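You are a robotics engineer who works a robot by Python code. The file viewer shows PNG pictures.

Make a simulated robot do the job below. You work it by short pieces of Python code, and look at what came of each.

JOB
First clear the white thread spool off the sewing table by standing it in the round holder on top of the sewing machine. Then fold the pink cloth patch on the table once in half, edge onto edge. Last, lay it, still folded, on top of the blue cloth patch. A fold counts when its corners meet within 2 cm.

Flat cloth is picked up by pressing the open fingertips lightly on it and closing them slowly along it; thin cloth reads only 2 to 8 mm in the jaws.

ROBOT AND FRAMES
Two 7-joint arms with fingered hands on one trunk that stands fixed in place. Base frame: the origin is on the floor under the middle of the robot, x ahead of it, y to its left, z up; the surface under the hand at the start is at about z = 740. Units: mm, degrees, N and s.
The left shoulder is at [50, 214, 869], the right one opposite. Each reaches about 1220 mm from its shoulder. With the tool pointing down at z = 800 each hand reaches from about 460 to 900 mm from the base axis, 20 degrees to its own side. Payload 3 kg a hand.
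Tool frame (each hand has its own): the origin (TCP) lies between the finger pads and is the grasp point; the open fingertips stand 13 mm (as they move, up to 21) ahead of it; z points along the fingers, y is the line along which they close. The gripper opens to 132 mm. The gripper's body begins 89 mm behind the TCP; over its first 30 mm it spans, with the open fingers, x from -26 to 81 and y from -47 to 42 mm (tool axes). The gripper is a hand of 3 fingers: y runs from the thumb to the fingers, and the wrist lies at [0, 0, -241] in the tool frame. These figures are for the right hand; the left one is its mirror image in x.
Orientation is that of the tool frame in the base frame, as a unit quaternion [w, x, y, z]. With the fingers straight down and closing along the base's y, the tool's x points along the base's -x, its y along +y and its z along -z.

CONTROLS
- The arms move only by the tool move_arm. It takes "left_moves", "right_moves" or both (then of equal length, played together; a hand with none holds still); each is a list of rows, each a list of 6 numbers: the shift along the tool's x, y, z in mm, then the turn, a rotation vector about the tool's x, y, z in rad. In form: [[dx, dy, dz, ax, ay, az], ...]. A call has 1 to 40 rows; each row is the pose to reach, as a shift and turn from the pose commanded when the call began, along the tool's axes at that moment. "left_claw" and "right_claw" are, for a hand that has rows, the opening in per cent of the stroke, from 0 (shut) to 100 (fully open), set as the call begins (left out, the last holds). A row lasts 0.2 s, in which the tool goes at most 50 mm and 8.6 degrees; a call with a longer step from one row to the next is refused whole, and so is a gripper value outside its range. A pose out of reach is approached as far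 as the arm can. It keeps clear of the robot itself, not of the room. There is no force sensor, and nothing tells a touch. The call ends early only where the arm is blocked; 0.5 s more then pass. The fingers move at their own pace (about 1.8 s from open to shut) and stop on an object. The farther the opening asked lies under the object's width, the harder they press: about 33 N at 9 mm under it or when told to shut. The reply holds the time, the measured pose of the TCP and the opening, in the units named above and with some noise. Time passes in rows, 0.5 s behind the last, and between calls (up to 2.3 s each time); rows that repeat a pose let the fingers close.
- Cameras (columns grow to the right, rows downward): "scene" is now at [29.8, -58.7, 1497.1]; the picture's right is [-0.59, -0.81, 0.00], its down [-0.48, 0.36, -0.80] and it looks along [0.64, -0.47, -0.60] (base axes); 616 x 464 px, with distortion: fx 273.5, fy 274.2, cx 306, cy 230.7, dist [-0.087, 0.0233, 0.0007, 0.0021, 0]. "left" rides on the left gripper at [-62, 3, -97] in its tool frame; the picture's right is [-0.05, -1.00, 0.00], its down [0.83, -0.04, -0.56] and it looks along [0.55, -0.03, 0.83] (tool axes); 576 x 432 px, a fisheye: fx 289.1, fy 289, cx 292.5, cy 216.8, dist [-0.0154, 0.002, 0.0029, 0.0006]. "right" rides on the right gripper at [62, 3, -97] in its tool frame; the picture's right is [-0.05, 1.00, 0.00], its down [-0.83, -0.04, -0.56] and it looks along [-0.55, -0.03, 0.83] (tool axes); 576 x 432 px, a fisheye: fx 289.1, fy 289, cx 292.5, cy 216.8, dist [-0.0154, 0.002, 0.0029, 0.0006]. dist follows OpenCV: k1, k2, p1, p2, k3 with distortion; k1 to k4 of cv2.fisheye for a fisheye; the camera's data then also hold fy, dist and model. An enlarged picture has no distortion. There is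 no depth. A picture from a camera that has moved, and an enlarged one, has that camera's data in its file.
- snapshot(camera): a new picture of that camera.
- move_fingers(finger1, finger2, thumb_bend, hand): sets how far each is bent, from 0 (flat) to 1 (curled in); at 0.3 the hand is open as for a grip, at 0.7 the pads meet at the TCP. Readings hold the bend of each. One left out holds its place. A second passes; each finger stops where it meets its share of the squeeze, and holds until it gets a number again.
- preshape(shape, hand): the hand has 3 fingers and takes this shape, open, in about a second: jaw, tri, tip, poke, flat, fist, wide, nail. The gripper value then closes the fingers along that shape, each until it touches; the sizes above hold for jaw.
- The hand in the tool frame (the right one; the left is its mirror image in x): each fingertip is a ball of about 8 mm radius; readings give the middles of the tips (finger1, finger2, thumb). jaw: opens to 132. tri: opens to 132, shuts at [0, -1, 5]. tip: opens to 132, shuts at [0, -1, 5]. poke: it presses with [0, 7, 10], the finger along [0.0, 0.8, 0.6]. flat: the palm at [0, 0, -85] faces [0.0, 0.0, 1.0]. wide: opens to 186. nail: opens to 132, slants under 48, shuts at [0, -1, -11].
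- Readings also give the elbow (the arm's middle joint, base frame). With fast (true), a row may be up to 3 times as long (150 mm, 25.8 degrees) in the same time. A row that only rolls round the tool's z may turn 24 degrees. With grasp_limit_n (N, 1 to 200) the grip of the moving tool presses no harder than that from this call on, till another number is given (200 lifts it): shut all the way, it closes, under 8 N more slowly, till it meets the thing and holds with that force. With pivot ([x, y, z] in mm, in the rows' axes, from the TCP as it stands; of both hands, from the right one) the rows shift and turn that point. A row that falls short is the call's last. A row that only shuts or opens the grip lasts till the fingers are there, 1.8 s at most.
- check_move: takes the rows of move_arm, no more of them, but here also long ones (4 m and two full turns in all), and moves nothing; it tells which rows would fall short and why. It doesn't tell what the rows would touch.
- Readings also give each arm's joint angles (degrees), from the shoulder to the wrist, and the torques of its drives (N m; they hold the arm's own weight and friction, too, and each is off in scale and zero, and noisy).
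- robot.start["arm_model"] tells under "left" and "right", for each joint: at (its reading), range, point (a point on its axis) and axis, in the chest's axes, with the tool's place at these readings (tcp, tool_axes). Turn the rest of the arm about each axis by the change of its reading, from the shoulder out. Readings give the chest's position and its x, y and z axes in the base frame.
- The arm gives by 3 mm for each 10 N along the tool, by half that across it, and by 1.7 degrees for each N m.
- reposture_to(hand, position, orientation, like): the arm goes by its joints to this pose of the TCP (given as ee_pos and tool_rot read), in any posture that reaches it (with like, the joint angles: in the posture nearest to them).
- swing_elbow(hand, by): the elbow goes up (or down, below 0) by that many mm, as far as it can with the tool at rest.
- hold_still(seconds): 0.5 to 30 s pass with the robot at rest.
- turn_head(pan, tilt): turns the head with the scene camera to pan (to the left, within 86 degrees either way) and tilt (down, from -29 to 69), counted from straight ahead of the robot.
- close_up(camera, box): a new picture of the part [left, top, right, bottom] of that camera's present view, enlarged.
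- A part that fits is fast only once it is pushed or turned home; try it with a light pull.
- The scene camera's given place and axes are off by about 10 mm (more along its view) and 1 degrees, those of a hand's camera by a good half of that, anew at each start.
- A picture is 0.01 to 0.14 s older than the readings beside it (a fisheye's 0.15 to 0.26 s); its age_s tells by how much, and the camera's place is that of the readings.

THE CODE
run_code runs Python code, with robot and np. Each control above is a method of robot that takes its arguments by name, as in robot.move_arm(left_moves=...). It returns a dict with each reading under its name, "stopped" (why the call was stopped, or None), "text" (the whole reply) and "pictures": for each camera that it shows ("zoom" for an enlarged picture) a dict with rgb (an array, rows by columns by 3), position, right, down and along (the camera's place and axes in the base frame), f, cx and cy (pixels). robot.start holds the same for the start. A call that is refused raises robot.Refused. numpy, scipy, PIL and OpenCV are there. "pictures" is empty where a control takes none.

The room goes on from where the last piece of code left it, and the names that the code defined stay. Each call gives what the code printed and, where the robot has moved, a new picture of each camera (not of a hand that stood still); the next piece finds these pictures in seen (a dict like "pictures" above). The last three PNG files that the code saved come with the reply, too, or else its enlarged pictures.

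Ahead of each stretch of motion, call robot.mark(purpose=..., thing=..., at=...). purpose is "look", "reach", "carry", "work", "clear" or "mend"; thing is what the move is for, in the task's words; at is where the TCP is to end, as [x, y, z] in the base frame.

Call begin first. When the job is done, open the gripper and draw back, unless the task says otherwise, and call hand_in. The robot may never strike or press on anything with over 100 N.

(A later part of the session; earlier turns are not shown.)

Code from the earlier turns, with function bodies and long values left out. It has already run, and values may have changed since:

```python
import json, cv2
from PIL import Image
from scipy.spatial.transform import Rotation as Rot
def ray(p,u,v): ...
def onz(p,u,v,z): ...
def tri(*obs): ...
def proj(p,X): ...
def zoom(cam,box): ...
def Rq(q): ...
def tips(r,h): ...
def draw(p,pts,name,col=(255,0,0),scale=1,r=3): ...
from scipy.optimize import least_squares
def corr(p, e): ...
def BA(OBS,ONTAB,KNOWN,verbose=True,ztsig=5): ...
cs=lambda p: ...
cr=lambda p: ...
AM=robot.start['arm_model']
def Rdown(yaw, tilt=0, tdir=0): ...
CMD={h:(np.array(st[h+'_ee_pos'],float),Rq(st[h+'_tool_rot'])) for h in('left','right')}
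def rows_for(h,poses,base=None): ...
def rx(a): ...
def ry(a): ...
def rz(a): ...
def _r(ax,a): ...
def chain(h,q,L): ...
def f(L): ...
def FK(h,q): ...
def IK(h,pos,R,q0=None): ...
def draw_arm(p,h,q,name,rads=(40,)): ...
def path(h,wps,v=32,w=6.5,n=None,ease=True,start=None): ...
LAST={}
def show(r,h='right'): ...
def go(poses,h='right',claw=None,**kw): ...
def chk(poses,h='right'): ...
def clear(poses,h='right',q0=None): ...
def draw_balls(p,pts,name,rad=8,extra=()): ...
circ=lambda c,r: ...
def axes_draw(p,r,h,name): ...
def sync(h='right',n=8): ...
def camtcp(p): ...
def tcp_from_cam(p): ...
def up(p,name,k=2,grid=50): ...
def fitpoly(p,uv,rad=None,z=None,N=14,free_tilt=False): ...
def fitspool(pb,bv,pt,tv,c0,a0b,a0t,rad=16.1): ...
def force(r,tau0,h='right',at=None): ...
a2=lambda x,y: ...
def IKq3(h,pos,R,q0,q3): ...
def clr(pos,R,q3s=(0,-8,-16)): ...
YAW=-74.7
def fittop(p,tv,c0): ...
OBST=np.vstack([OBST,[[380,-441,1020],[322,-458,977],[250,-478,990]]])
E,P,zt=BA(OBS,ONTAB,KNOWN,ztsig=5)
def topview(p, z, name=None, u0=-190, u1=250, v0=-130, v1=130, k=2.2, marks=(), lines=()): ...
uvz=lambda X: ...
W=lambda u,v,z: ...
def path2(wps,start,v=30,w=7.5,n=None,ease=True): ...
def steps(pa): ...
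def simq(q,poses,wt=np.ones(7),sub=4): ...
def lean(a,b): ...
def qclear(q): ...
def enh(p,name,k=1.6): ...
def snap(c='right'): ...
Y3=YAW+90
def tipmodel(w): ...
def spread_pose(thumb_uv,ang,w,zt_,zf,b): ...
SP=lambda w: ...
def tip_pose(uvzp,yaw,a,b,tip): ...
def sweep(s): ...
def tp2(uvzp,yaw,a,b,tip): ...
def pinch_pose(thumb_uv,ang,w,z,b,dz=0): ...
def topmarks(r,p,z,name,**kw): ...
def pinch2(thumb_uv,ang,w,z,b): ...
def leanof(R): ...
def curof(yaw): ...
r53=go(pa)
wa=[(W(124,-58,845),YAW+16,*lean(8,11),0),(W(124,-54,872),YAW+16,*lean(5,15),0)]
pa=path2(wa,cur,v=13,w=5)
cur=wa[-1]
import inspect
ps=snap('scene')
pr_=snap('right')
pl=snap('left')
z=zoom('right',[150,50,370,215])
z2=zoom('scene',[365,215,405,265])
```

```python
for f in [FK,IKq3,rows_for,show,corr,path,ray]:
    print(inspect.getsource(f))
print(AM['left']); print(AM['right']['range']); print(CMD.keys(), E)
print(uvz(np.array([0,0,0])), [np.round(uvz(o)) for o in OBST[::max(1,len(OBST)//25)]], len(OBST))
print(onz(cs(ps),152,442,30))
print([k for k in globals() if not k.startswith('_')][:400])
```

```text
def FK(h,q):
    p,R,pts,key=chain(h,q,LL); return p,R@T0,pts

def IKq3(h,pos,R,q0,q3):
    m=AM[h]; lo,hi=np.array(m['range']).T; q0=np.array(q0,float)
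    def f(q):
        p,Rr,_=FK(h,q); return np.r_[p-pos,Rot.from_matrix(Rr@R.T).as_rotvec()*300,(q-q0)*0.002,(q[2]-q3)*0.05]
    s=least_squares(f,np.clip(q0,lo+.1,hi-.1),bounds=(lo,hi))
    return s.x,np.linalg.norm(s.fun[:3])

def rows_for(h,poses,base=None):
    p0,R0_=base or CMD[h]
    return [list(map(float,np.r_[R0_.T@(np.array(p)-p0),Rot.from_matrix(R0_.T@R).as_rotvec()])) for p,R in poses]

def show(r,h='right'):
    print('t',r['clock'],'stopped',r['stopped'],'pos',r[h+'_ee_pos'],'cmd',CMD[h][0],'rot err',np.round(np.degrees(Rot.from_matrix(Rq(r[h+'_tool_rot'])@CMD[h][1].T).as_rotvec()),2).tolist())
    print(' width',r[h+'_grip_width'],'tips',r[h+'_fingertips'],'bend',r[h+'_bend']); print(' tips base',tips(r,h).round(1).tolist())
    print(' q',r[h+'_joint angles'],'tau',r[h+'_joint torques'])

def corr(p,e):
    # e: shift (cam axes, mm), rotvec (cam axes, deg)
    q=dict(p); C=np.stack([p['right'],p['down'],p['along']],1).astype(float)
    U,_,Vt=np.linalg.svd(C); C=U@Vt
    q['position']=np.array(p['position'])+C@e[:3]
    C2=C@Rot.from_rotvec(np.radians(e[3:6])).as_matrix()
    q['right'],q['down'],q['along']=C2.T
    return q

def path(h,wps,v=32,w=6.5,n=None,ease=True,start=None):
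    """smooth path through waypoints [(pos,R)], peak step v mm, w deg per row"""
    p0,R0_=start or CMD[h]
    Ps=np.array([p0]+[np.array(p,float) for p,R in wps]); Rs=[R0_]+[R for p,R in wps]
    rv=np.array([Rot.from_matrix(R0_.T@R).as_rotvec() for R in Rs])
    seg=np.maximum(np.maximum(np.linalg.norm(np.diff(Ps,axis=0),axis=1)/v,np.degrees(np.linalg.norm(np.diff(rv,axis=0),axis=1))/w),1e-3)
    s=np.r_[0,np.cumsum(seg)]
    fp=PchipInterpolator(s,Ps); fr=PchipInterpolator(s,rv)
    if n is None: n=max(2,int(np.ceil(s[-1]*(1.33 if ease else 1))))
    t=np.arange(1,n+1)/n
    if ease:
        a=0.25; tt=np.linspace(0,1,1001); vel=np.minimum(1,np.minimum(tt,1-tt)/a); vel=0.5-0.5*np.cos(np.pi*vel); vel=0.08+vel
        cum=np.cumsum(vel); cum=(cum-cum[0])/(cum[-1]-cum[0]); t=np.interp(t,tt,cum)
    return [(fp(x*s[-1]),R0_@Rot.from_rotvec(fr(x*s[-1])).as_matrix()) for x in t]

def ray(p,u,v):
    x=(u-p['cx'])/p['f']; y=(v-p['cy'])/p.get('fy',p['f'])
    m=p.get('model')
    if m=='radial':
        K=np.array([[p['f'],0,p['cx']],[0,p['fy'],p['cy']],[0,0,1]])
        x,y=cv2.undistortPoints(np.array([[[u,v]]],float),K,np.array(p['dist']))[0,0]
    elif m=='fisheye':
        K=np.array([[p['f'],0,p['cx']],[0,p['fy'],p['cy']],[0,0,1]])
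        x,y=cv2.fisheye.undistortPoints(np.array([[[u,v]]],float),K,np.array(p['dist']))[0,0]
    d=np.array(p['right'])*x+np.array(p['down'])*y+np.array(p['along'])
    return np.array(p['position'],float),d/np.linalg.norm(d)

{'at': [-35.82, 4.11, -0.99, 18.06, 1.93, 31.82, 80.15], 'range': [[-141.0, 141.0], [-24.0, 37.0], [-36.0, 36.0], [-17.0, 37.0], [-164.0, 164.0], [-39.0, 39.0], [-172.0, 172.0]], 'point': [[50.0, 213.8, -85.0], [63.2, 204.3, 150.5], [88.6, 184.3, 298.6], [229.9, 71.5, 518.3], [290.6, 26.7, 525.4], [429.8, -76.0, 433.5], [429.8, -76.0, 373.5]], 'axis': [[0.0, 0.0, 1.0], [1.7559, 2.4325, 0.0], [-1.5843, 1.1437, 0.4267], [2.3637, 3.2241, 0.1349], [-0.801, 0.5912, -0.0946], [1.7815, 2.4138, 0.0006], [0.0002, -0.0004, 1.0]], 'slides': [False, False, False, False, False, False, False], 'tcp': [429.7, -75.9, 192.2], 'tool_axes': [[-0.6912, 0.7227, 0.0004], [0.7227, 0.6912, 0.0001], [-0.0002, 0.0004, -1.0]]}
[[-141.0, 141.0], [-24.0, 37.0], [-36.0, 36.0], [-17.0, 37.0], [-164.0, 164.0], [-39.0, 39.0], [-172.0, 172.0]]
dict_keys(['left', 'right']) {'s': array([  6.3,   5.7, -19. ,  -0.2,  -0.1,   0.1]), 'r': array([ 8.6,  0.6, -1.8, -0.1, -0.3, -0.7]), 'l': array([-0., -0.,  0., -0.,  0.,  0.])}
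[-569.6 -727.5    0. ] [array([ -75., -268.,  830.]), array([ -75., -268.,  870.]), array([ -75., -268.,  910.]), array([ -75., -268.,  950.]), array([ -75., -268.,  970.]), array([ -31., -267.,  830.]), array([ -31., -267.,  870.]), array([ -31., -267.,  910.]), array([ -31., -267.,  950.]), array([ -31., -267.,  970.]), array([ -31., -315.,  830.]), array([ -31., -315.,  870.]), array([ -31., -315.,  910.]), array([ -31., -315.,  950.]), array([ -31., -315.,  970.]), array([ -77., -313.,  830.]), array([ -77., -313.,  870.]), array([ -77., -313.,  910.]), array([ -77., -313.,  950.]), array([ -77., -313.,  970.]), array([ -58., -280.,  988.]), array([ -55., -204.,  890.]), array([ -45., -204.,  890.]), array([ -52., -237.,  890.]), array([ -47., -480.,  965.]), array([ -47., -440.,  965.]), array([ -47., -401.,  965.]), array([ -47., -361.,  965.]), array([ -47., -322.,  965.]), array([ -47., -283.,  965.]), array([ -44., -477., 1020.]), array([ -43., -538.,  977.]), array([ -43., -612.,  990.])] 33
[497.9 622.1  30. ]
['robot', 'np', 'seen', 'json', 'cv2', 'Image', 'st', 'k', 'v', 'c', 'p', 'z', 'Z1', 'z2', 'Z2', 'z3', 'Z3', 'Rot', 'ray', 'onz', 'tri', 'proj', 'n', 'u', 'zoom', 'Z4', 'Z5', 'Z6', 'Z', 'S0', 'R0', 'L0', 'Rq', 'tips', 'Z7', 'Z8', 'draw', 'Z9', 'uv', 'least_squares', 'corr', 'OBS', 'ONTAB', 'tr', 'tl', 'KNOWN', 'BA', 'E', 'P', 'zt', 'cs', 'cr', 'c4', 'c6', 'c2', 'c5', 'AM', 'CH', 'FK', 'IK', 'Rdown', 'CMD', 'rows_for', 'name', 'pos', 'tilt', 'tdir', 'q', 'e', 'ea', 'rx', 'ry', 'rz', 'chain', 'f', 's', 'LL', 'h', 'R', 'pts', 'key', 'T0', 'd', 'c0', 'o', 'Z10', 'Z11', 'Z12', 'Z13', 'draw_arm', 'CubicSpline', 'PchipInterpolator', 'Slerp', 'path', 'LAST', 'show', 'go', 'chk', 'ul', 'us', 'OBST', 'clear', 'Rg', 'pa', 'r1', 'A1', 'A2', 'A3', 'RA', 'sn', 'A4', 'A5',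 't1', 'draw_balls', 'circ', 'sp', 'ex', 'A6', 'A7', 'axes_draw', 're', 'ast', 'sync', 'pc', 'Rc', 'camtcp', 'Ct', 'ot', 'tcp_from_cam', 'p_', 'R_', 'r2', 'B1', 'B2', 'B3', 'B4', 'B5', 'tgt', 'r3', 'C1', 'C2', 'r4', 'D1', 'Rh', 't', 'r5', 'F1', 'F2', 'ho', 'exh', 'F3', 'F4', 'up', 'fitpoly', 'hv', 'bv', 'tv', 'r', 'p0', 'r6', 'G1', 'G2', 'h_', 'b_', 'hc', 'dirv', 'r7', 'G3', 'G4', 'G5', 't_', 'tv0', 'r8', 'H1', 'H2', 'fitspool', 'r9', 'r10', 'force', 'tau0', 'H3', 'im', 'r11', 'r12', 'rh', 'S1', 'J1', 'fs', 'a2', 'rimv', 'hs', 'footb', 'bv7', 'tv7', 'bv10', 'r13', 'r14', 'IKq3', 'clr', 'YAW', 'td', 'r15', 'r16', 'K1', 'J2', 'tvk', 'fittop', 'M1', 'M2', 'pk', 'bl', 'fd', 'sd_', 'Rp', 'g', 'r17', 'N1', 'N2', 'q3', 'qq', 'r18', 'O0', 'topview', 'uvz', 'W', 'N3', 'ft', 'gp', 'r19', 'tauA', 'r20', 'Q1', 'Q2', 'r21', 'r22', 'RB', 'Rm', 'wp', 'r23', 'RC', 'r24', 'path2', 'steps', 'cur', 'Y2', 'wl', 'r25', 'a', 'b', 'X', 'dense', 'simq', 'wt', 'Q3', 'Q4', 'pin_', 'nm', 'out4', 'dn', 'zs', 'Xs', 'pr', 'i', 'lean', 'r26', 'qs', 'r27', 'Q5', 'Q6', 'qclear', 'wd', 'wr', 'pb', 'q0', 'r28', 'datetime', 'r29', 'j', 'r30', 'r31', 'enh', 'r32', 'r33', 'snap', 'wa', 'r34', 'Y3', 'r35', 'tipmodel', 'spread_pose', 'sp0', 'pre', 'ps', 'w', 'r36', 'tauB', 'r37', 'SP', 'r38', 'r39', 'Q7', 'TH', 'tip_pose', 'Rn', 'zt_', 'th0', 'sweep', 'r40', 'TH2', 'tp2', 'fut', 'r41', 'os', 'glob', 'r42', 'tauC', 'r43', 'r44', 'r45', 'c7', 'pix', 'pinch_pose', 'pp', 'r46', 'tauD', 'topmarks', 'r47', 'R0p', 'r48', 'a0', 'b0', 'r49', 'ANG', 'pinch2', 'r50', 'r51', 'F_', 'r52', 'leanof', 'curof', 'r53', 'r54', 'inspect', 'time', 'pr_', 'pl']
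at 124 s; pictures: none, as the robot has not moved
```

```python
def simq2(h,q,poses,sub=1):
    q=np.array(q,float); out=[]; p0,R0_,_=FK(h,q)
    for p,R in poses:
        for k in range(1,sub+1):
            pt=p0+(np.array(p)-p0)*k/sub; Rt=Rot.from_rotvec(Rot.from_matrix(R@R0_.T).as_rotvec()*k/sub).as_matrix()@R0_
            for it in range(3):
                pc_,Rc_,_=FK(h,q); J=np.zeros((6,7))
                for i in range(7):
                    dq=q.copy(); dq[i]+=0.01; p2,R2,_=FK(h,dq); J[:,i]=np.r_[p2-pc_,Rot.from_matrix(R2@Rc_.T).as_rotvec()*300]/0.01
                e=np.r_[pt-pc_,Rot.from_matrix(Rt@Rc_.T).as_rotvec()*300]
                q=q+(J.T@np.linalg.solve(J@J.T+0.01*np.eye(6),e))
        p0,R0_=np.array(p),R; out.append(q.copy())
    return out
def armpts(h,q):
    pts=np.array(FK(h,q)[2]); return np.concatenate([np.linspace(pts[i],pts[i+1],5) for i in range(3,len(pts)-1)])
def both_clear(ql,qr):
    A=armpts('left',ql); B=armpts('right',qr); out=''
    for nm,X,q in (('L',A,ql),('R',B,qr)):
        D=np.linalg.norm(X[:,None]-OBST[None],axis=2); U=np.array([uvz(x) for x in X])
        out+=f"{nm} {np.round(q).astype(int).tolist()} mach {D[:,:-3].min():.0f} spool {D[:,-3].min():.0f} umax {U[:,0].max():.0f} vmax {U[:,1].max():.0f} zmin {U[:,2].min():.0f} | "
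    return out+f"LR {np.linalg.norm(A[:,None]-B[None],axis=2).min():.0f}"
def wp_(u,v,z,yaw,a,b,roll=0): return (W(u,v,z),yaw,*lean(a,b),roll)
rL=LAST['r']; qL=np.array(rL['left_joint angles']); qR=np.array(rL['right_joint angles'])
print(CMD['left'], np.round(np.array(FK('left',qL)[2])))
curL=(np.array(CMD['left'][0]),np.degrees(np.arctan2(CMD['left'][1][1,1],CMD['left'][1][0,1])),0,0,0); print(curL, uvz(curL[0]))
pR=path2([wp_(122,-52,930,YAW+35,8,10),wp_(115,-50,965,Y3,16,0)],cur,v=30,w=6,n=22)
pL=path2([wp_(-250,-180,1040,Y3+15,15,35),wp_(-70,-60,880,Y3,18,78)],curL,v=40,w=6,n=22)
QL=simq2('left',qL,pL); QR=simq2('right',qR,pR)
for i in range(0,22,3): print(i,both_clear(QL[i],QR[i]))
```

```text
(array([ 428.7,  -76.6, 1146.1]), array([[-0.7,  0.7,  0. ],
       [ 0.7,  0.7, -0. ],
       [-0. , -0. , -1. ]])) [[  50.  214.  869.]
 [  50.  214.  954.]
 [  54.  211. 1029.]
 [  63.  204. 1104.]
 [  76.  195. 1178.]
 [  88.  184. 1252.]
 [ 100.  173. 1326.]
 [ 129.  148. 1392.]
 [ 174.  113. 1442.]
 [ 230.   71. 1472.]
 [ 290.   27. 1479.]
 [ 343.  -12. 1485.]
 [ 398.  -52. 1451.]
 [ 430.  -75. 1387.]
 [ 430.  -75. 1327.]]
(array([ 428.7,  -76.6, 1146.1]), np.float64(43.73810187769312), 0, 0, 0) [-382.6 -334.2 1146.1]
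0 L [-36, 4, -1, 18, 2, 31, 79] mach 468 spool 478 umax -382 vmax -330 zmin 1104 | R [13, 23, 2, 4, -11, 27, 42] mach 208 spool 202 umax 78 vmax -70 zmin 1051 | LR 278
3 L [-35, 4, 1, 20, 0, 24, 74] mach 440 spool 465 umax -377 vmax -299 zmin 1104 | R [15, 23, 1, 3, -7, 29, 30] mach 219 spool 196 umax 86 vmax -74 zmin 1075 | LR 277
6 L [-35, 5, 4, 23, -2, 17, 67] mach 403 spool 449 umax -368 vmax -265 zmin 1104 | R [17, 24, 1, 1, -4, 31, 18] mach 223 spool 188 umax 92 vmax -79 zmin 1075 | LR 280
9 L [-36, 6, 9, 24, -5, 10, 59] mach 359 spool 433 umax -355 vmax -229 zmin 1103 | R [19, 24, 0, 1, 0, 31, 6] mach 225 spool 182 umax 98 vmax -83 zmin 1074 | LR 291
12 L [-40, 8, 19, 24, -10, 4, 46] mach 312 spool 421 umax -335 vmax -192 zmin 1102 | R [21, 24, 0, 0, 3, 32, -5] mach 220 spool 176 umax 104 vmax -88 zmin 1074 | LR 313
15 L [-61, 9, 39, 19, -21, 4, 24] mach 271 spool 417 umax -309 vmax -157 zmin 1051 | R [23, 24, -1, 0, 6, 32, -16] mach 217 spool 171 umax 109 vmax -92 zmin 1074 | LR 349
18 L [-86, 16, 47, 9, 45, 13, -32] mach 246 spool 425 umax -274 vmax -124 zmin 972 | R [25, 24, -2, 0, 9, 32, -27] mach 216 spool 170 umax 113 vmax -97 zmin 1075 | LR 332
21 L [-83, 26, 42, 7, 85, 19, -40] mach 216 spool 438 umax -244 vmax -100 zmin 911 | R [27, 23, -3, 0, 11, 32, -35] mach 217 spool 170 umax 115 vmax -100 zmin 1075 | LR 252
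at 124 s; pictures: none, as the robot has not moved
```

```python
def IKl(pos,R,h='left',seeds=None):
    m=AM[h]; lo,hi=np.array(m['range']).T; mid=(lo+hi)/2; half=(hi-lo)/2; best=None
    for q0 in seeds or [[-36,20,0,5,-40,20,80],[-36,20,10,5,40,20,0],[-40,25,10,5,80,15,-30]]:
        def f(q):
            p,Rr,_=FK(h,q); return np.r_[p-pos,Rot.from_matrix(Rr@R.T).as_rotvec()*300,((q-mid)/half)**3*0.5]
        s=least_squares(f,q0,bounds=(lo,hi),max_nfev=60)
        c=s.cost
        if best is None or c<best[0]: best=(c,s.x,np.linalg.norm(s.fun[:6]))
    return best[1],best[2]
def Rl(head,tilt,roll=0):  # camera on top, fingers toward 'head' (base heading), tilt from vertical
    return Rdown(head+90,tilt,head)@Rot.from_rotvec([0,0,np.radians(roll)]).as_matrix()
for (u,v,z) in [(-50,-50,880),(10,-50,930),(0,-10,760),(0,-100,835)]:
    for head in (-75,-55,-40):
        for tilt in (35,55,80):
            q,e=IKl(W(u,v,z),Rl(head,tilt))
            print((u,v,z),head,tilt,round(e,1),both_clear(q,QR[-1]).split('|')[0],both_clear(q,QR[-1]).split('|')[2])
```

```text
(-50, -50, 880) -75 35 0.0 L [-27, 27, 0, 1, 27, 24, 39] mach 230 spool 442 umax -154 vmax -49 zmin 1029   LR 295
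(-50, -50, 880) -75 55 0.0 L [-26, 23, 2, 11, 61, 16, 1] mach 231 spool 457 umax -199 vmax -49 zmin 984   LR 354
(-50, -50, 880) -75 80 0.0 L [-36, 25, 14, 13, 93, 20, -39] mach 233 spool 479 umax -229 vmax -49 zmin 911   LR 365
(-50, -50, 880) -55 35 0.0 L [-34, 23, 2, 8, 17, 17, 58] mach 205 spool 406 umax -148 vmax -85 zmin 1029   LR 286
(-50, -50, 880) -55 55 0.0 L [-42, 20, 11, 15, 64, 7, -1] mach 194 spool 406 umax -190 vmax -100 zmin 984   LR 342
(-50, -50, 880) -55 80 0.0 L [-34, 22, 8, 20, -46, -16, 109] mach 189 spool 421 umax -218 vmax -110 zmin 911   LR 376
(-50, -50, 880) -40 35 0.0 L [-40, 22, 4, 9, 2, 14, 81] mach 180 spool 370 umax -135 vmax -109 zmin 1029   LR 268
(-50, -50, 880) -40 55 0.0 L [-52, 19, 15, 16, 61, 1, 8] mach 165 spool 355 umax -172 vmax -135 zmin 984   LR 300
(-50, -50, 880) -40 80 0.0 L [-46, 21, 12, 21, -19, -16, 88] mach 152 spool 366 umax -197 vmax -152 zmin 911   LR 332
(10, -50, 930) -75 35 28.9 L [-32, 29, 1, -5, 24, 27, 48] mach 223 spool 413 umax -116 vmax -72 zmin 1059   LR 243
(10, -50, 930) -75 55 0.0 L [-27, 26, 0, 4, 49, 18, 23] mach 227 spool 439 umax -139 vmax -49 zmin 1034   LR 279
(10, -50, 930) -75 80 0.0 L [-35, 26, 9, 10, 93, 18, -27] mach 205 spool 450 umax -169 vmax -49 zmin 961   LR 339
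(10, -50, 930) -55 35 7.0 L [-35, 29, 1, -5, 12, 26, 70] mach 208 spool 377 umax -93 vmax -90 zmin 1060   LR 218
(10, -50, 930) -55 55 0.0 L [-33, 22, 1, 11, 47, 9, 31] mach 188 spool 386 umax -130 vmax -100 zmin 1034   LR 266
(10, -50, 930) -55 80 0.0 L [-33, 22, 2, 17, -43, -13, 118] mach 156 spool 388 umax -158 vmax -110 zmin 961   LR 326
(10, -50, 930) -40 35 0.8 L [-38, 29, 0, -5, 1, 26, 88] mach 192 spool 343 umax -76 vmax -110 zmin 1060   LR 201
(10, -50, 930) -40 55 0.0 L [-41, 21, 3, 13, 8, 4, 78] mach 152 spool 332 umax -112 vmax -135 zmin 1034   LR 248
(10, -50, 930) -40 80 0.0 L [-42, 21, 5, 18, -9, -12, 92] mach 120 spool 321 umax -137 vmax -152 zmin 961   LR 281
(0, -10, 760) -75 35 34.4 L [-29, 34, 1, -5, 26, 23, 40] mach 181 spool 422 umax -129 vmax -39 zmin 904   LR 342
(0, -10, 760) -75 55 2.5 L [-26, 35, 1, -4, 49, 20, 24] mach 216 spool 471 umax -150 vmax -12 zmin 864   LR 392
(0, -10, 760) -75 80 0.0 L [-23, 36, 2, 1, 94, 18, -19] mach 251 spool 506 umax -179 vmax -9 zmin 791   LR 408
(0, -10, 760) -55 35 10.1 L [-32, 34, 1, -5, 15, 21, 64] mach 160 spool 385 umax -106 vmax -53 zmin 907   LR 315
(0, -10, 760) -55 55 0.0 L [-30, 28, 1, 9, 67, 8, 9] mach 169 spool 409 umax -140 vmax -60 zmin 864   LR 360
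(0, -10, 760) -55 80 0.0 L [-23, 30, -3, 12, -39, -14, 116] mach 201 spool 441 umax -168 vmax -70 zmin 791   LR 392
(0, -10, 760) -40 35 2.1 L [-35, 34, 0, -5, 3, 21, 84] mach 137 spool 348 umax -87 vmax -71 zmin 908   LR 294
(0, -10, 760) -40 55 0.0 L [-29, 27, -4, 11, 58, 1, 32] mach 129 spool 357 umax -122 vmax -95 zmin 864   LR 321
(0, -10, 760) -40 80 0.0 L [-31, 28, -3, 14, -6, -14, 94] mach 163 spool 376 umax -147 vmax -112 zmin 791   LR 337
(0, -100, 835) -75 35 0.0 L [-33, 27, 0, 2, 26, 21, 41] mach 148 spool 384 umax -104 vmax -99 zmin 984   LR 269
(0, -100, 835) -75 55 0.0 L [-32, 24, 3, 11, 65, 14, -3] mach 148 spool 401 umax -149 vmax -99 zmin 939   LR 331
(0, -100, 835) -75 80 0.0 L [-42, 26, 13, 13, 101, 19, -45] mach 163 spool 430 umax -179 vmax -99 zmin 866   LR 340
(0, -100, 835) -55 35 0.0 L [-37, 24, 0, 8, 15, 15, 64] mach 124 spool 338 umax -98 vmax -135 zmin 984   LR 259
(0, -100, 835) -55 55 0.0 L [-52, 22, 15, 14, 70, 6, -7] mach 112 spool 343 umax -140 vmax -150 zmin 939   LR 298
(0, -100, 835) -55 80 0.0 L [-38, 23, 5, 20, -33, -17, 104] mach 123 spool 373 umax -168 vmax -160 zmin 866   LR 329
(0, -100, 835) -40 35 0.0 L [-45, 24, 4, 8, -2, 13, 89] mach 108 spool 296 umax -85 vmax -159 zmin 984   LR 219
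(0, -100, 835) -40 55 0.0 L [-45, 21, 4, 17, 3, -2, 83] mach 85 spool 286 umax -122 vmax -185 zmin 939   LR 246
(0, -100, 835) -40 80 0.0 L [-44, 23, 4, 21, -3, -17, 89] mach 95 spool 309 umax -147 vmax -202 zmin 866   LR 267
at 124 s; pictures: none, as the robot has not moved
```

```python
def jpath(h,q0,q1,n,pend=None):
    t=np.arange(1,n+1)/n; tt=np.linspace(0,1,1001); vel=np.minimum(1,np.minimum(tt,1-tt)/0.15+0.1); cum=np.cumsum(vel); cum=(cum-cum[0])/(cum[-1]-cum[0]); s=np.interp(t,tt,cum)
    P0,R0_,_=FK(h,q0); dp=CMD[h][0]-P0
    return [(FK(h,q0+(q1-q0)*x)[0]+dp*(1-x),FK(h,q0+(q1-q0)*x)[1]) for x in s]
def steps2(h,pa):
    pr=[CMD[h]]+pa
    return max(np.linalg.norm(b[0]-a[0]) for a,b in zip(pr,pr[1:])),max(np.degrees(Rot.from_matrix(b[1]@a[1].T).magnitude()) for a,b in zip(pr,pr[1:]))
q1,e=IKl(W(-50,-45,890),Rl(YAW,76)); print(q1,e)
N=22
pL=jpath('left',qL,q1,N); pR=path2([wp_(122,-52,925,YAW+35,9,10),wp_(115,-50,960,Y3,18,0)],cur,v=30,w=6,n=N)
print(steps2('left',pL),steps2('right',pR))
QL=simq2('left',qL,pL,sub=2)[1::2]; QR=simq2('right',qR,pR)
for i in range(0,N,3): print(i,np.round(uvz(pL[i][0])),both_clear(QL[i],QR[i]))
print(robot.check_move(left_moves=rows_for('left',pL),right_moves=rows_for('right',pR))['text'])
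```

```text
[-34.6  24.2  12.1  12.9  88.2  18.7 -33.6] 0.0001776283176001037
(np.float64(40.82582337422789), np.float64(7.619290931643841)) (np.float64(11.894533704774801), np.float64(3.6833180390427485))
0 [-374. -336. 1142.] L [-38, 5, 1, 18, 3, 31, 77] mach 449 spool 460 umax -365 vmax -324 zmin 1104 | R [13, 23, 2, 5, -11, 27, 42] mach 208 spool 202 umax 78 vmax -70 zmin 1051 | LR 260
3 [-297. -350. 1108.] L [-52, 11, 15, 15, 11, 27, 47] mach 305 spool 358 umax -259 vmax -240 zmin 1099 | R [15, 23, 2, 3, -7, 28, 30] mach 223 spool 200 umax 86 vmax -76 zmin 1076 | LR 169
6 [-209. -354. 1080.] L [-67, 18, 29, 8, 33, 26, 14] mach 207 spool 351 umax -201 vmax -149 zmin 1088 | R [16, 23, 1, 3, -3, 29, 18] mach 231 spool 197 umax 92 vmax -82 zmin 1076 | LR 219
9 [-133. -331. 1060.] L [-66, 28, 32, 4, 74, 24, -9] mach 227 spool 446 umax -217 vmax -56 zmin 957 | R [18, 23, 1, 3, 0, 29, 6] mach 238 spool 195 umax 98 vmax -88 zmin 1077 | LR 258
Traceback (most recent call last):
  File "code110", line 13, in <module>
    for i in range(0,N,3): print(i,np.round(uvz(pL[i][0])),both_clear(QL[i],QR[i]))
                                                                      ~~^^^
IndexError: list index out of range
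at 124 s; pictures: none, as the robot has not moved
```

```python
N=22
for mid in [(-230,-160,1050,Y3+8,-8,35),(-230,-140,1060,Y3+10,-12,35),(-200,-130,1040,Y3+5,-5,45)]:
    pL=path2([wp_(*mid),wp_(-50,-45,890,Y3,0,74)],curL,v=40,w=6,n=N)
    print(mid,steps2('left',pL))
    QL=simq2('left',qL,pL)
    for i in range(0,N,3): print(i,np.round(uvz(pL[i][0])),both_clear(QL[i],QR[i]))
    print(robot.check_move(left_moves=rows_for('left',pL),right_moves=rows_for('right',pR))['text'])
```

```text
(-230, -160, 1050, 23.299999999999997, -8, 35) (np.float64(26.828794909794002), np.float64(4.170212931135438))
0 [-378. -328. 1144.] L [-36, 4, -1, 18, 2, 31, 79] mach 468 spool 480 umax -382 vmax -326 zmin 1104 | R [13, 23, 2, 5, -11, 27, 42] mach 208 spool 202 umax 78 vmax -70 zmin 1051 | LR 280
3 [-340. -277. 1124.] L [-36, 6, 4, 17, 0, 29, 69] mach 445 spool 481 umax -373 vmax -265 zmin 1103 | R [15, 23, 2, 3, -7, 28, 30] mach 223 spool 200 umax 86 vmax -76 zmin 1076 | LR 289
6 [-296. -225. 1097.] L [-38, 8, 10, 17, 0, 26, 58] mach 415 spool 481 umax -359 vmax -204 zmin 1102 | R [16, 23, 1, 3, -3, 29, 18] mach 231 spool 197 umax 92 vmax -82 zmin 1076 | LR 303
9 [-248. -176. 1063.] L [-42, 10, 16, 15, 2, 24, 45] mach 380 spool 481 umax -341 vmax -147 zmin 1099 | R [18, 23, 1, 3, 0, 29, 6] mach 238 spool 195 umax 98 vmax -88 zmin 1077 | LR 323
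12 [-195. -131. 1023.] L [-49, 13, 23, 13, 9, 22, 30] mach 345 spool 480 umax -317 vmax -99 zmin 1095 | R [20, 23, 0, 2, 4, 30, -6] mach 237 spool 193 umax 104 vmax -93 zmin 1077 | LR 351
15 [-142.  -94.  977.] L [-58, 17, 29, 10, 23, 21, 12] mach 308 spool 474 umax -289 vmax -70 zmin 1082 | R [22, 22, 0, 2, 7, 30, -17] mach 237 spool 191 umax 109 vmax -98 zmin 1077 | LR 348
18 [-89. -64. 928.] L [-64, 23, 32, 6, 51, 22, -4] mach 272 spool 471 umax -254 vmax -53 zmin 1002 | R [24, 22, 0, 3, 10, 29, -29] mach 237 spool 191 umax 113 vmax -103 zmin 1078 | LR 294
21 [-50. -45. 890.] L [-63, 28, 30, 5, 75, 22, -13] mach 237 spool 452 umax -224 vmax -45 zmin 940 | R [25, 22, -1, 3, 12, 29, -37] mach 238 spool 191 umax 115 vmax -106 zmin 1078 | LR 275
every row is in reach
left fingertips at the last pose, as now bent (base frame): [[870.0, -308.0, 899.0], [868.0, -302.0, 876.0], [725.0, -343.0, 888.0]]
right fingertips at the last pose, as now bent (base frame): [[829.0, -470.0, 956.0], [843.0, -491.0, 956.0], [833.0, -482.0, 956.0]]
(-230, -140, 1060, 25.299999999999997, -12, 35) (np.float64(26.7810710072236), np.float64(4.324529958898407))
0 [-378. -326. 1145.] L [-36, 4, 0, 18, 2, 32, 79] mach 469 spool 480 umax -382 vmax -324 zmin 1104 | R [13, 23, 2, 5, -11, 27, 42] mach 208 spool 202 umax 78 vmax -70 zmin 1051 | LR 281
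3 [-339. -265. 1128.] L [-36, 7, 5, 16, 1, 30, 69] mach 447 spool 491 umax -372 vmax -246 zmin 1103 | R [15, 23, 2, 3, -7, 28, 30] mach 223 spool 200 umax 86 vmax -76 zmin 1076 | LR 297
6 [-293. -205. 1102.] L [-38, 9, 11, 14, 2, 28, 57] mach 422 spool 500 umax -358 vmax -172 zmin 1100 | R [16, 23, 1, 3, -3, 29, 18] mach 231 spool 197 umax 92 vmax -82 zmin 1076 | LR 318
9 [-244. -152. 1070.] L [-43, 13, 17, 12, 7, 27, 44] mach 393 spool 506 umax -339 vmax -108 zmin 1096 | R [18, 23, 1, 3, 0, 29, 6] mach 238 spool 195 umax 98 vmax -88 zmin 1077 | LR 342
12 [-191. -109. 1029.] L [-48, 16, 22, 9, 17, 27, 30] mach 360 spool 505 umax -315 vmax -62 zmin 1091 | R [20, 23, 0, 2, 4, 30, -6] mach 237 spool 193 umax 104 vmax -93 zmin 1077 | LR 369
15 [-138.  -77.  981.] L [-54, 19, 27, 7, 32, 24, 15] mach 322 spool 494 umax -286 vmax -43 zmin 1082 | R [22, 22, 0, 2, 7, 30, -17] mach 237 spool 191 umax 109 vmax -98 zmin 1077 | LR 337
18 [-87. -55. 929.] L [-60, 24, 30, 6, 54, 23, -2] mach 277 spool 481 umax -252 vmax -41 zmin 1002 | R [24, 22, 0, 3, 10, 29, -29] mach 237 spool 191 umax 113 vmax -103 zmin 1078 | LR 299
21 [-50. -45. 890.] L [-62, 28, 30, 5, 74, 22, -13] mach 237 spool 454 umax -224 vmax -45 zmin 940 | R [25, 22, -1, 3, 12, 29, -37] mach 238 spool 191 umax 115 vmax -106 zmin 1078 | LR 277
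every row is in reach
left fingertips at the last pose, as now bent (base frame): [[870.0, -308.0, 899.0], [868.0, -302.0, 876.0], [725.0, -343.0, 888.0]]
right fingertips at the last pose, as now bent (base frame): [[829.0, -470.0, 956.0], [843.0, -491.0, 956.0], [833.0, -482.0, 956.0]]
(-200, -130, 1040, 20.299999999999997, -5, 45) (np.float64(28.07225804107383), np.float64(4.250020622578514))
0 [-379. -328. 1145.] L [-36, 4, -1, 18, 2, 32, 79] mach 470 spool 481 umax -382 vmax -326 zmin 1104 | R [13, 23, 2, 5, -11, 27, 42] mach 208 spool 202 umax 78 vmax -70 zmin 1051 | LR 281
3 [-343. -277. 1132.] L [-36, 6, 5, 17, 0, 29, 69] mach 454 spool 488 umax -378 vmax -267 zmin 1104 | R [15, 23, 2, 3, -7, 28, 30] mach 223 spool 200 umax 86 vmax -76 zmin 1076 | LR 295
6 [-301. -226. 1110.] L [-38, 7, 10, 17, 0, 26, 58] mach 428 spool 491 umax -368 vmax -210 zmin 1102 | R [16, 23, 1, 3, -3, 29, 18] mach 231 spool 197 umax 92 vmax -82 zmin 1076 | LR 310
9 [-253. -177. 1079.] L [-41, 9, 16, 16, 1, 22, 45] mach 394 spool 488 umax -352 vmax -158 zmin 1101 | R [18, 23, 1, 3, 0, 29, 6] mach 238 spool 195 umax 98 vmax -88 zmin 1077 | LR 327
12 [-200. -130. 1040.] L [-49, 12, 23, 14, 6, 20, 29] mach 355 spool 483 umax -328 vmax -111 zmin 1098 | R [20, 23, 0, 2, 4, 30, -6] mach 237 spool 193 umax 104 vmax -93 zmin 1077 | LR 352
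15 [-144.  -91.  991.] L [-60, 16, 31, 10, 21, 20, 10] mach 314 spool 475 umax -295 vmax -76 zmin 1090 | R [22, 22, 0, 2, 7, 30, -17] mach 237 spool 191 umax 109 vmax -98 zmin 1077 | LR 355
18 [-89. -62. 934.] L [-66, 23, 33, 6, 51, 22, -5] mach 274 spool 471 umax -256 vmax -56 zmin 1005 | R [24, 22, 0, 3, 10, 29, -29] mach 237 spool 191 umax 113 vmax -103 zmin 1078 | LR 291
21 [-50. -45. 890.] L [-63, 28, 30, 5, 75, 22, -13] mach 237 spool 452 umax -224 vmax -45 zmin 940 | R [25, 22, -1, 3, 12, 29, -37] mach 238 spool 191 umax 115 vmax -106 zmin 1078 | LR 275
every row is in reach
left fingertips at the last pose, as now bent (base frame): [[870.0, -308.0, 899.0], [868.0, -302.0, 876.0], [725.0, -343.0, 888.0]]
right fingertips at the last pose, as now bent (base frame): [[829.0, -470.0, 956.0], [843.0, -491.0, 956.0], [833.0, -482.0, 956.0]]
at 124 s; pictures: scene
```

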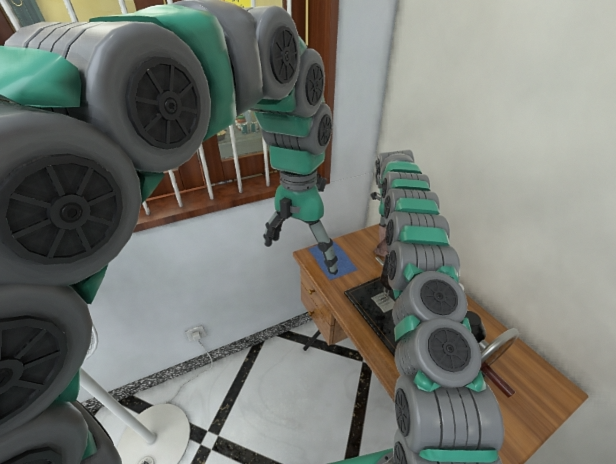

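```python
def go2(pL,pR,lc=None,rc=None,**kw):
    a={}
    if pL: a['left_moves']=rows_for('left',pL)
    if pR: a['right_moves']=rows_for('right',pR)
    if lc is not None: a['left_claw']=lc
    if rc is not None: a['right_claw']=rc
    r=robot.move_arm(**a,**kw); LAST['r']=r
    if r['stopped']: print('STOPPED',r['text'])
    for h,p in (('left',pL),('right',pR)):
        if p:
            CMD[h]=(np.array(p[-1][0],float),p[-1][1])
            print(h,'t',r['clock'],'uvz',uvz(r[h+'_ee_pos']).round(1),'cmd',uvz(CMD[h][0]).round(1),'w',r[h+'_grip_width'],'bend',r[h+'_bend'],'tips',r[h+'_fingertips'],'\n  q',r[h+'_joint angles'],'tau',r[h+'_joint torques'])
    return r
endL=wp_(-50,-45,890,Y3,0,74); endR=wp_(115,-50,960,Y3,18,0)
pL=path2([wp_(-230,-140,1060,Y3+10,-12,35),endL],curL,v=40,w=6,n=19)
pR=path2([wp_(122,-52,925,YAW+35,9,10),endR],cur,v=30,w=6,n=19)
print(steps2('left',pL),steps2('right',pR))
robot.mark(purpose='mend',thing='pink cloth patch',at=[float(x) for x in endL[0]])
r55=go2(pL,pR,lc=55); curL=endL; cur=endR
print(both_clear(np.array(r55['left_joint angles']),np.array(r55['right_joint angles'])))
```

```text
(np.float64(31.37195796252605), np.float64(5.070080380093995)) (np.float64(13.662953023185372), np.float64(4.317410108863167))
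left t 128.2 uvz [-51.1 -41.  887.1] cmd [-50. -45. 890.] w 72.3 bend [0.48, 0.48, 0.48] tips [[-12.2, 43.2, 4.8], [11.4, 43.4, 5.0], [-0.1, -44.8, 3.9]] 
  q [-61.0, 27.9, 29.1, 5.5, 74.1, 22.1, -13.6] tau [0.21, -21.31, -1.99, -5.14, 1.45, 0.73, -0.07]
right t 128.2 uvz [115.5 -50.1 959. ] cmd [115. -50. 960.] w 0.0 bend [0.75, 0.71, 0.7] tips [[11.8, -4.4, 2.7], [-11.9, 4.1, 7.0], [0.2, -3.3, 4.6]] 
  q [24.2, 22.0, -0.5, 3.3, 11.5, 28.8, -37.9] tau [-0.21, -24.31, 0.07, -4.35, 0.29, -0.4, 0.05]
L [-61, 28, 29, 6, 74, 22, -14] mach 240 spool 456 umax -225 vmax -42 zmin 938 | R [24, 22, 0, 3, 12, 29, -38] mach 240 spool 194 umax 115 vmax -106 zmin 1079 | LR 279
at 128 s; pictures: scene, right, left
```

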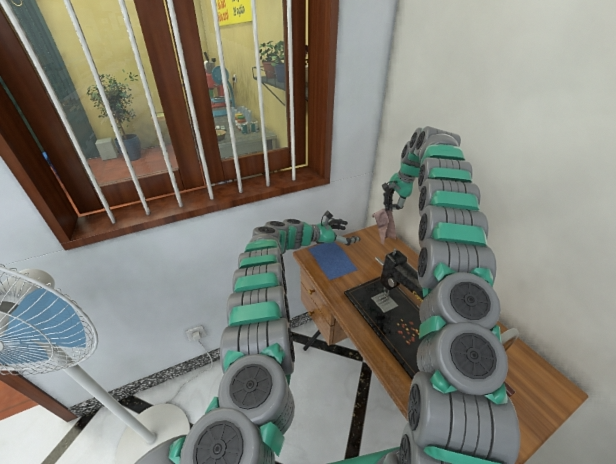

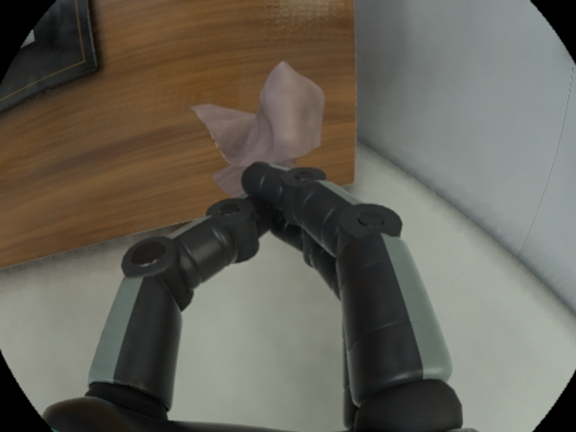

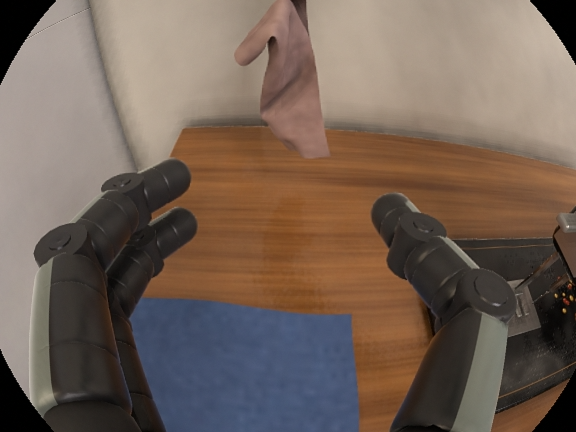

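```python
def enh2(p,name,k=1.6,g=1.6):
    im=p['rgb'].astype(float); m=im.mean(); im=np.clip((im-m)*g+m+15,0,255).astype(np.uint8)
    Image.fromarray(cv2.resize(im,None,fx=k,fy=k,interpolation=cv2.INTER_CUBIC)).save(name)
ZS=zoom('scene',[362,195,412,250]); ZL=zoom('left',[200,0,370,170]); ZR=zoom('right',[175,50,345,220])
enh2(ZS,'a.png',2); enh2(ZL,'b.png',2); enh2(ZR,'c.png',2,2.2); print(ZS['rgb'].shape,ZL['rgb'].shape,ZR['rgb'].shape)
```

```text
(462, 616, 3) (576, 576, 3) (576, 576, 3)
at 130 s; pictures: a.png, b.png, c.png
```

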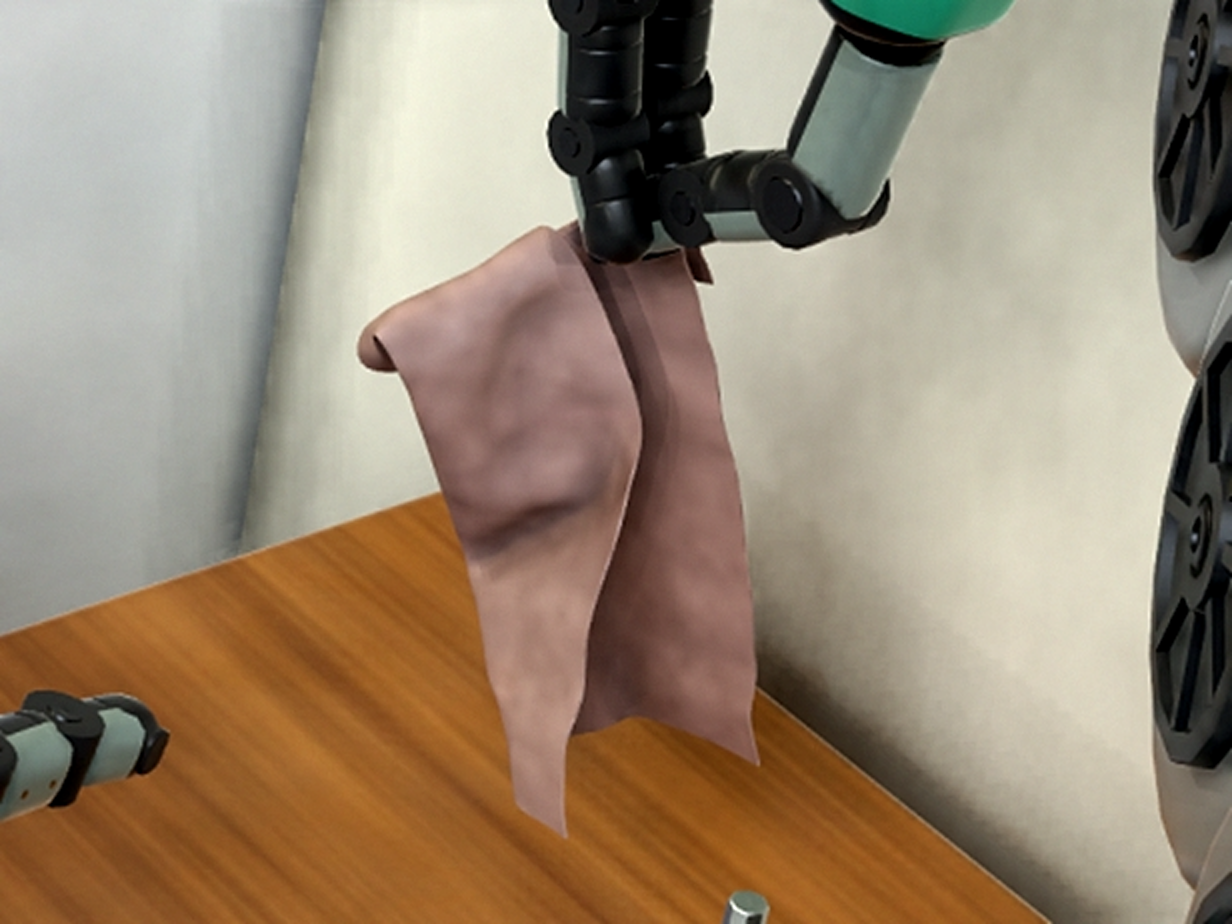

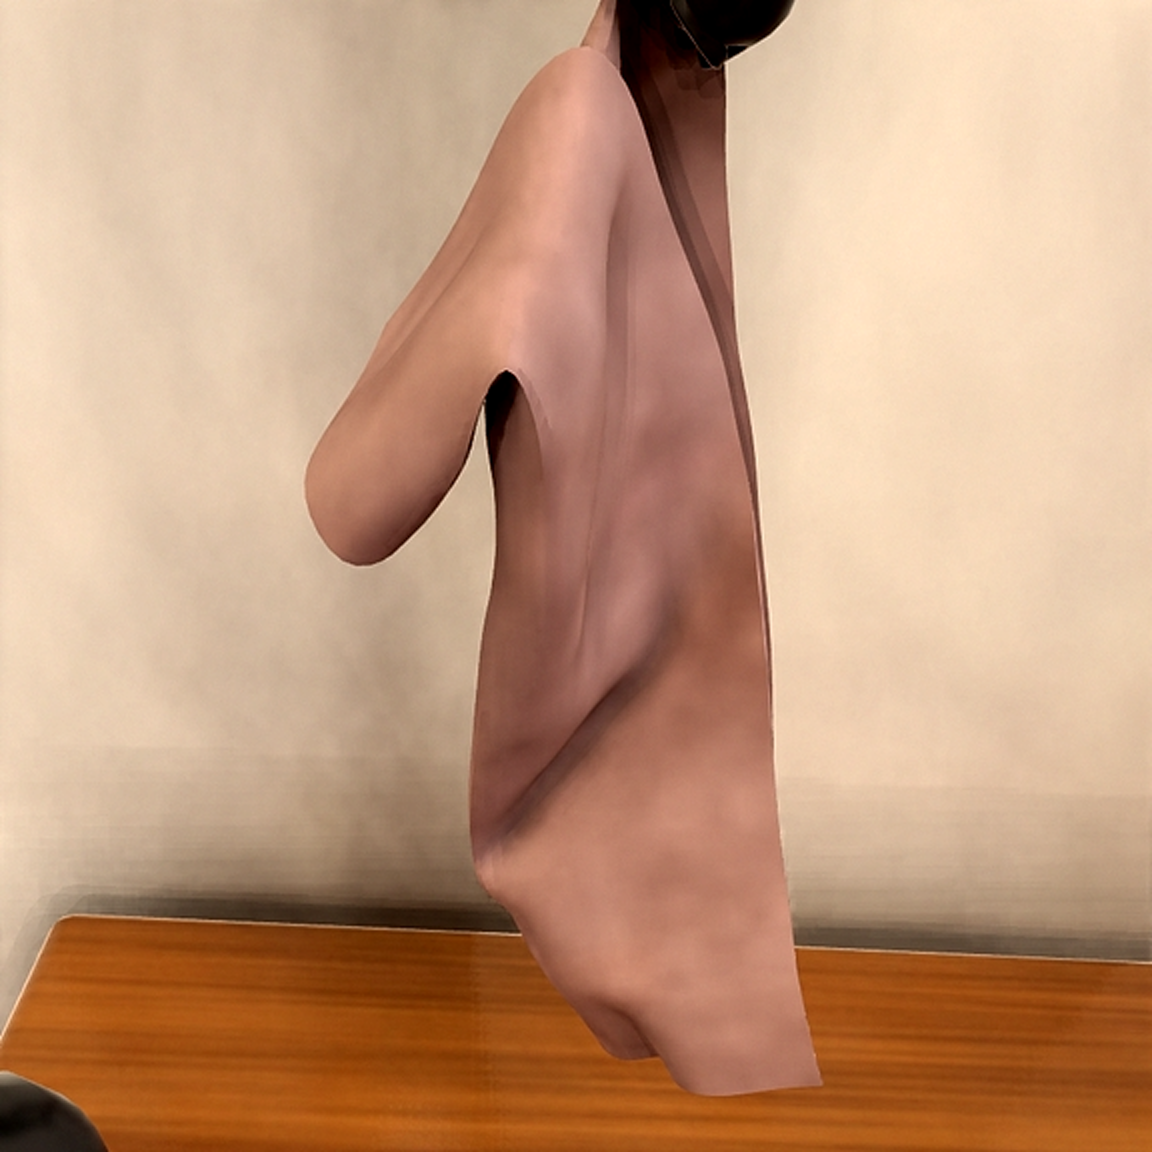

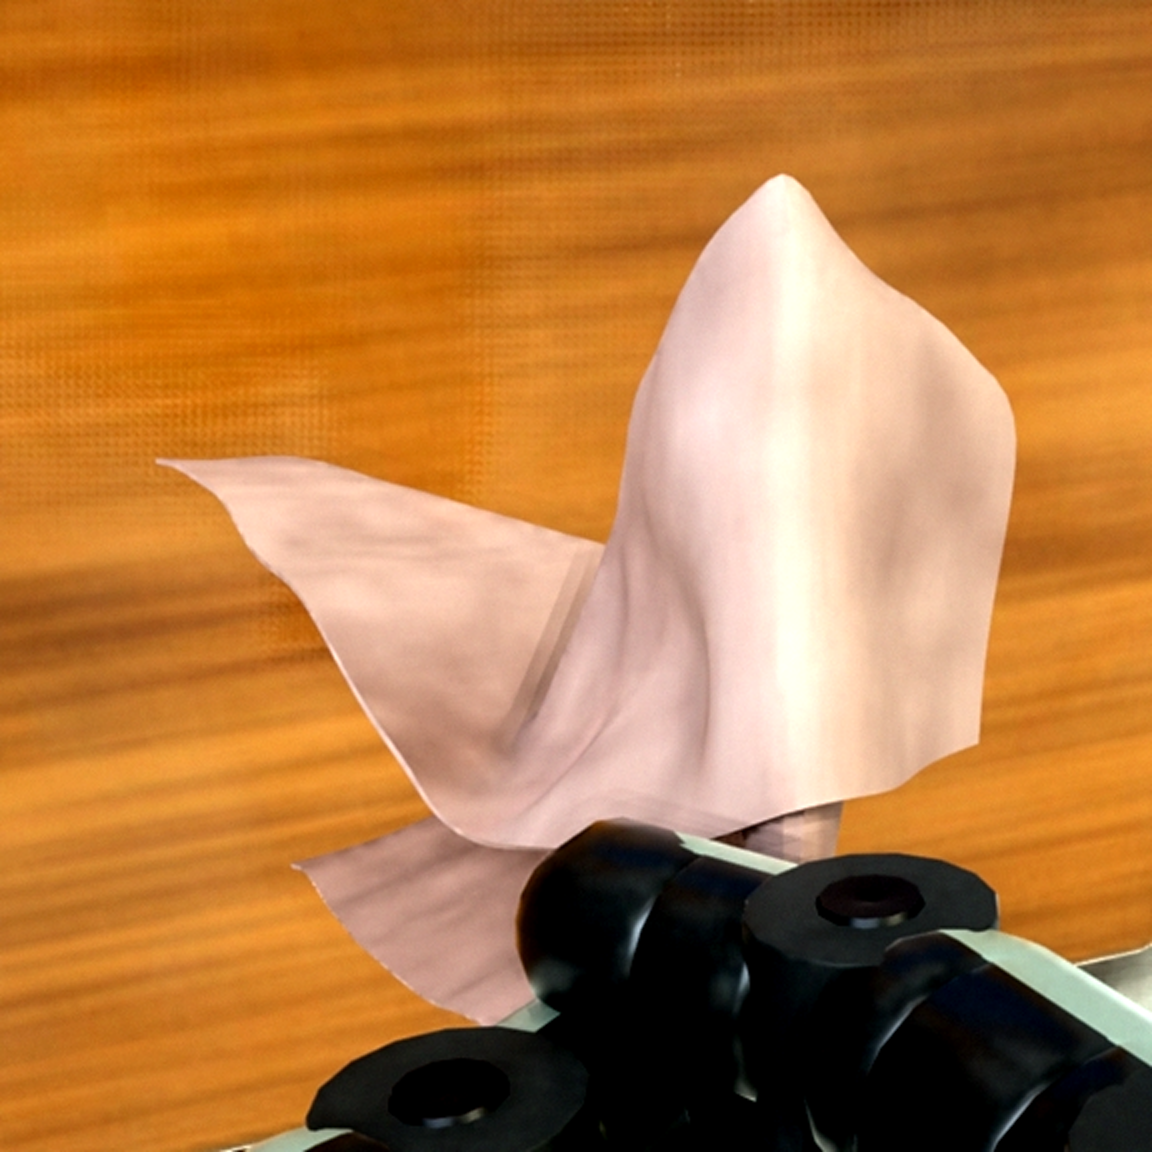

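```python
PL=snap('left'); 
T=tips(r55,'left'); print(proj(PL,T), [uvz(t).round(1) for t in T])
print('blue corner',uvz(onz(PL,351,314,740)),'table corner',uvz(onz(PL,184,128,739)), 'base corner',uvz(onz(PL,433,338,745)))
A=zoom('left',[130,140,230,260]); B=zoom('left',[345,170,445,270]); 
def ball_img(p,Ts,rad=8):
    im=np.ascontiguousarray(p['rgb']).copy(); im=np.clip(im*1.5,0,255).astype(np.uint8)
    for t in Ts:
        c=proj(p,t)[0]; d=np.linalg.norm(t-p['position']); cv2.circle(im,(int(c[0]),int(c[1])),int(p['f']*rad/d),(0,255,255),1)
    return im
Image.fromarray(np.hstack([ball_img(A,T),ball_img(B,T)])).save('a.png'); print(A['rgb'].shape,B['rgb'].shape)
Image.fromarray(PL['rgb']).resize((1152,864),Image.BICUBIC).save('b.png')
```

```text
[[187.5 179.3]
 [194.3 226. ]
 [394.4 215.1]] [array([-43. ,   2.2, 897.6]), array([-49.4,   2.5, 874.9]), array([-47.5, -85.8, 886. ])]
blue corner [-36.6 -99.5 740. ] table corner [244.5 126.1 739. ] base corner [ -66.1 -173.2  745. ]
(576, 576, 3) (576, 576, 3)
at 130 s; pictures: a.png, b.png
```

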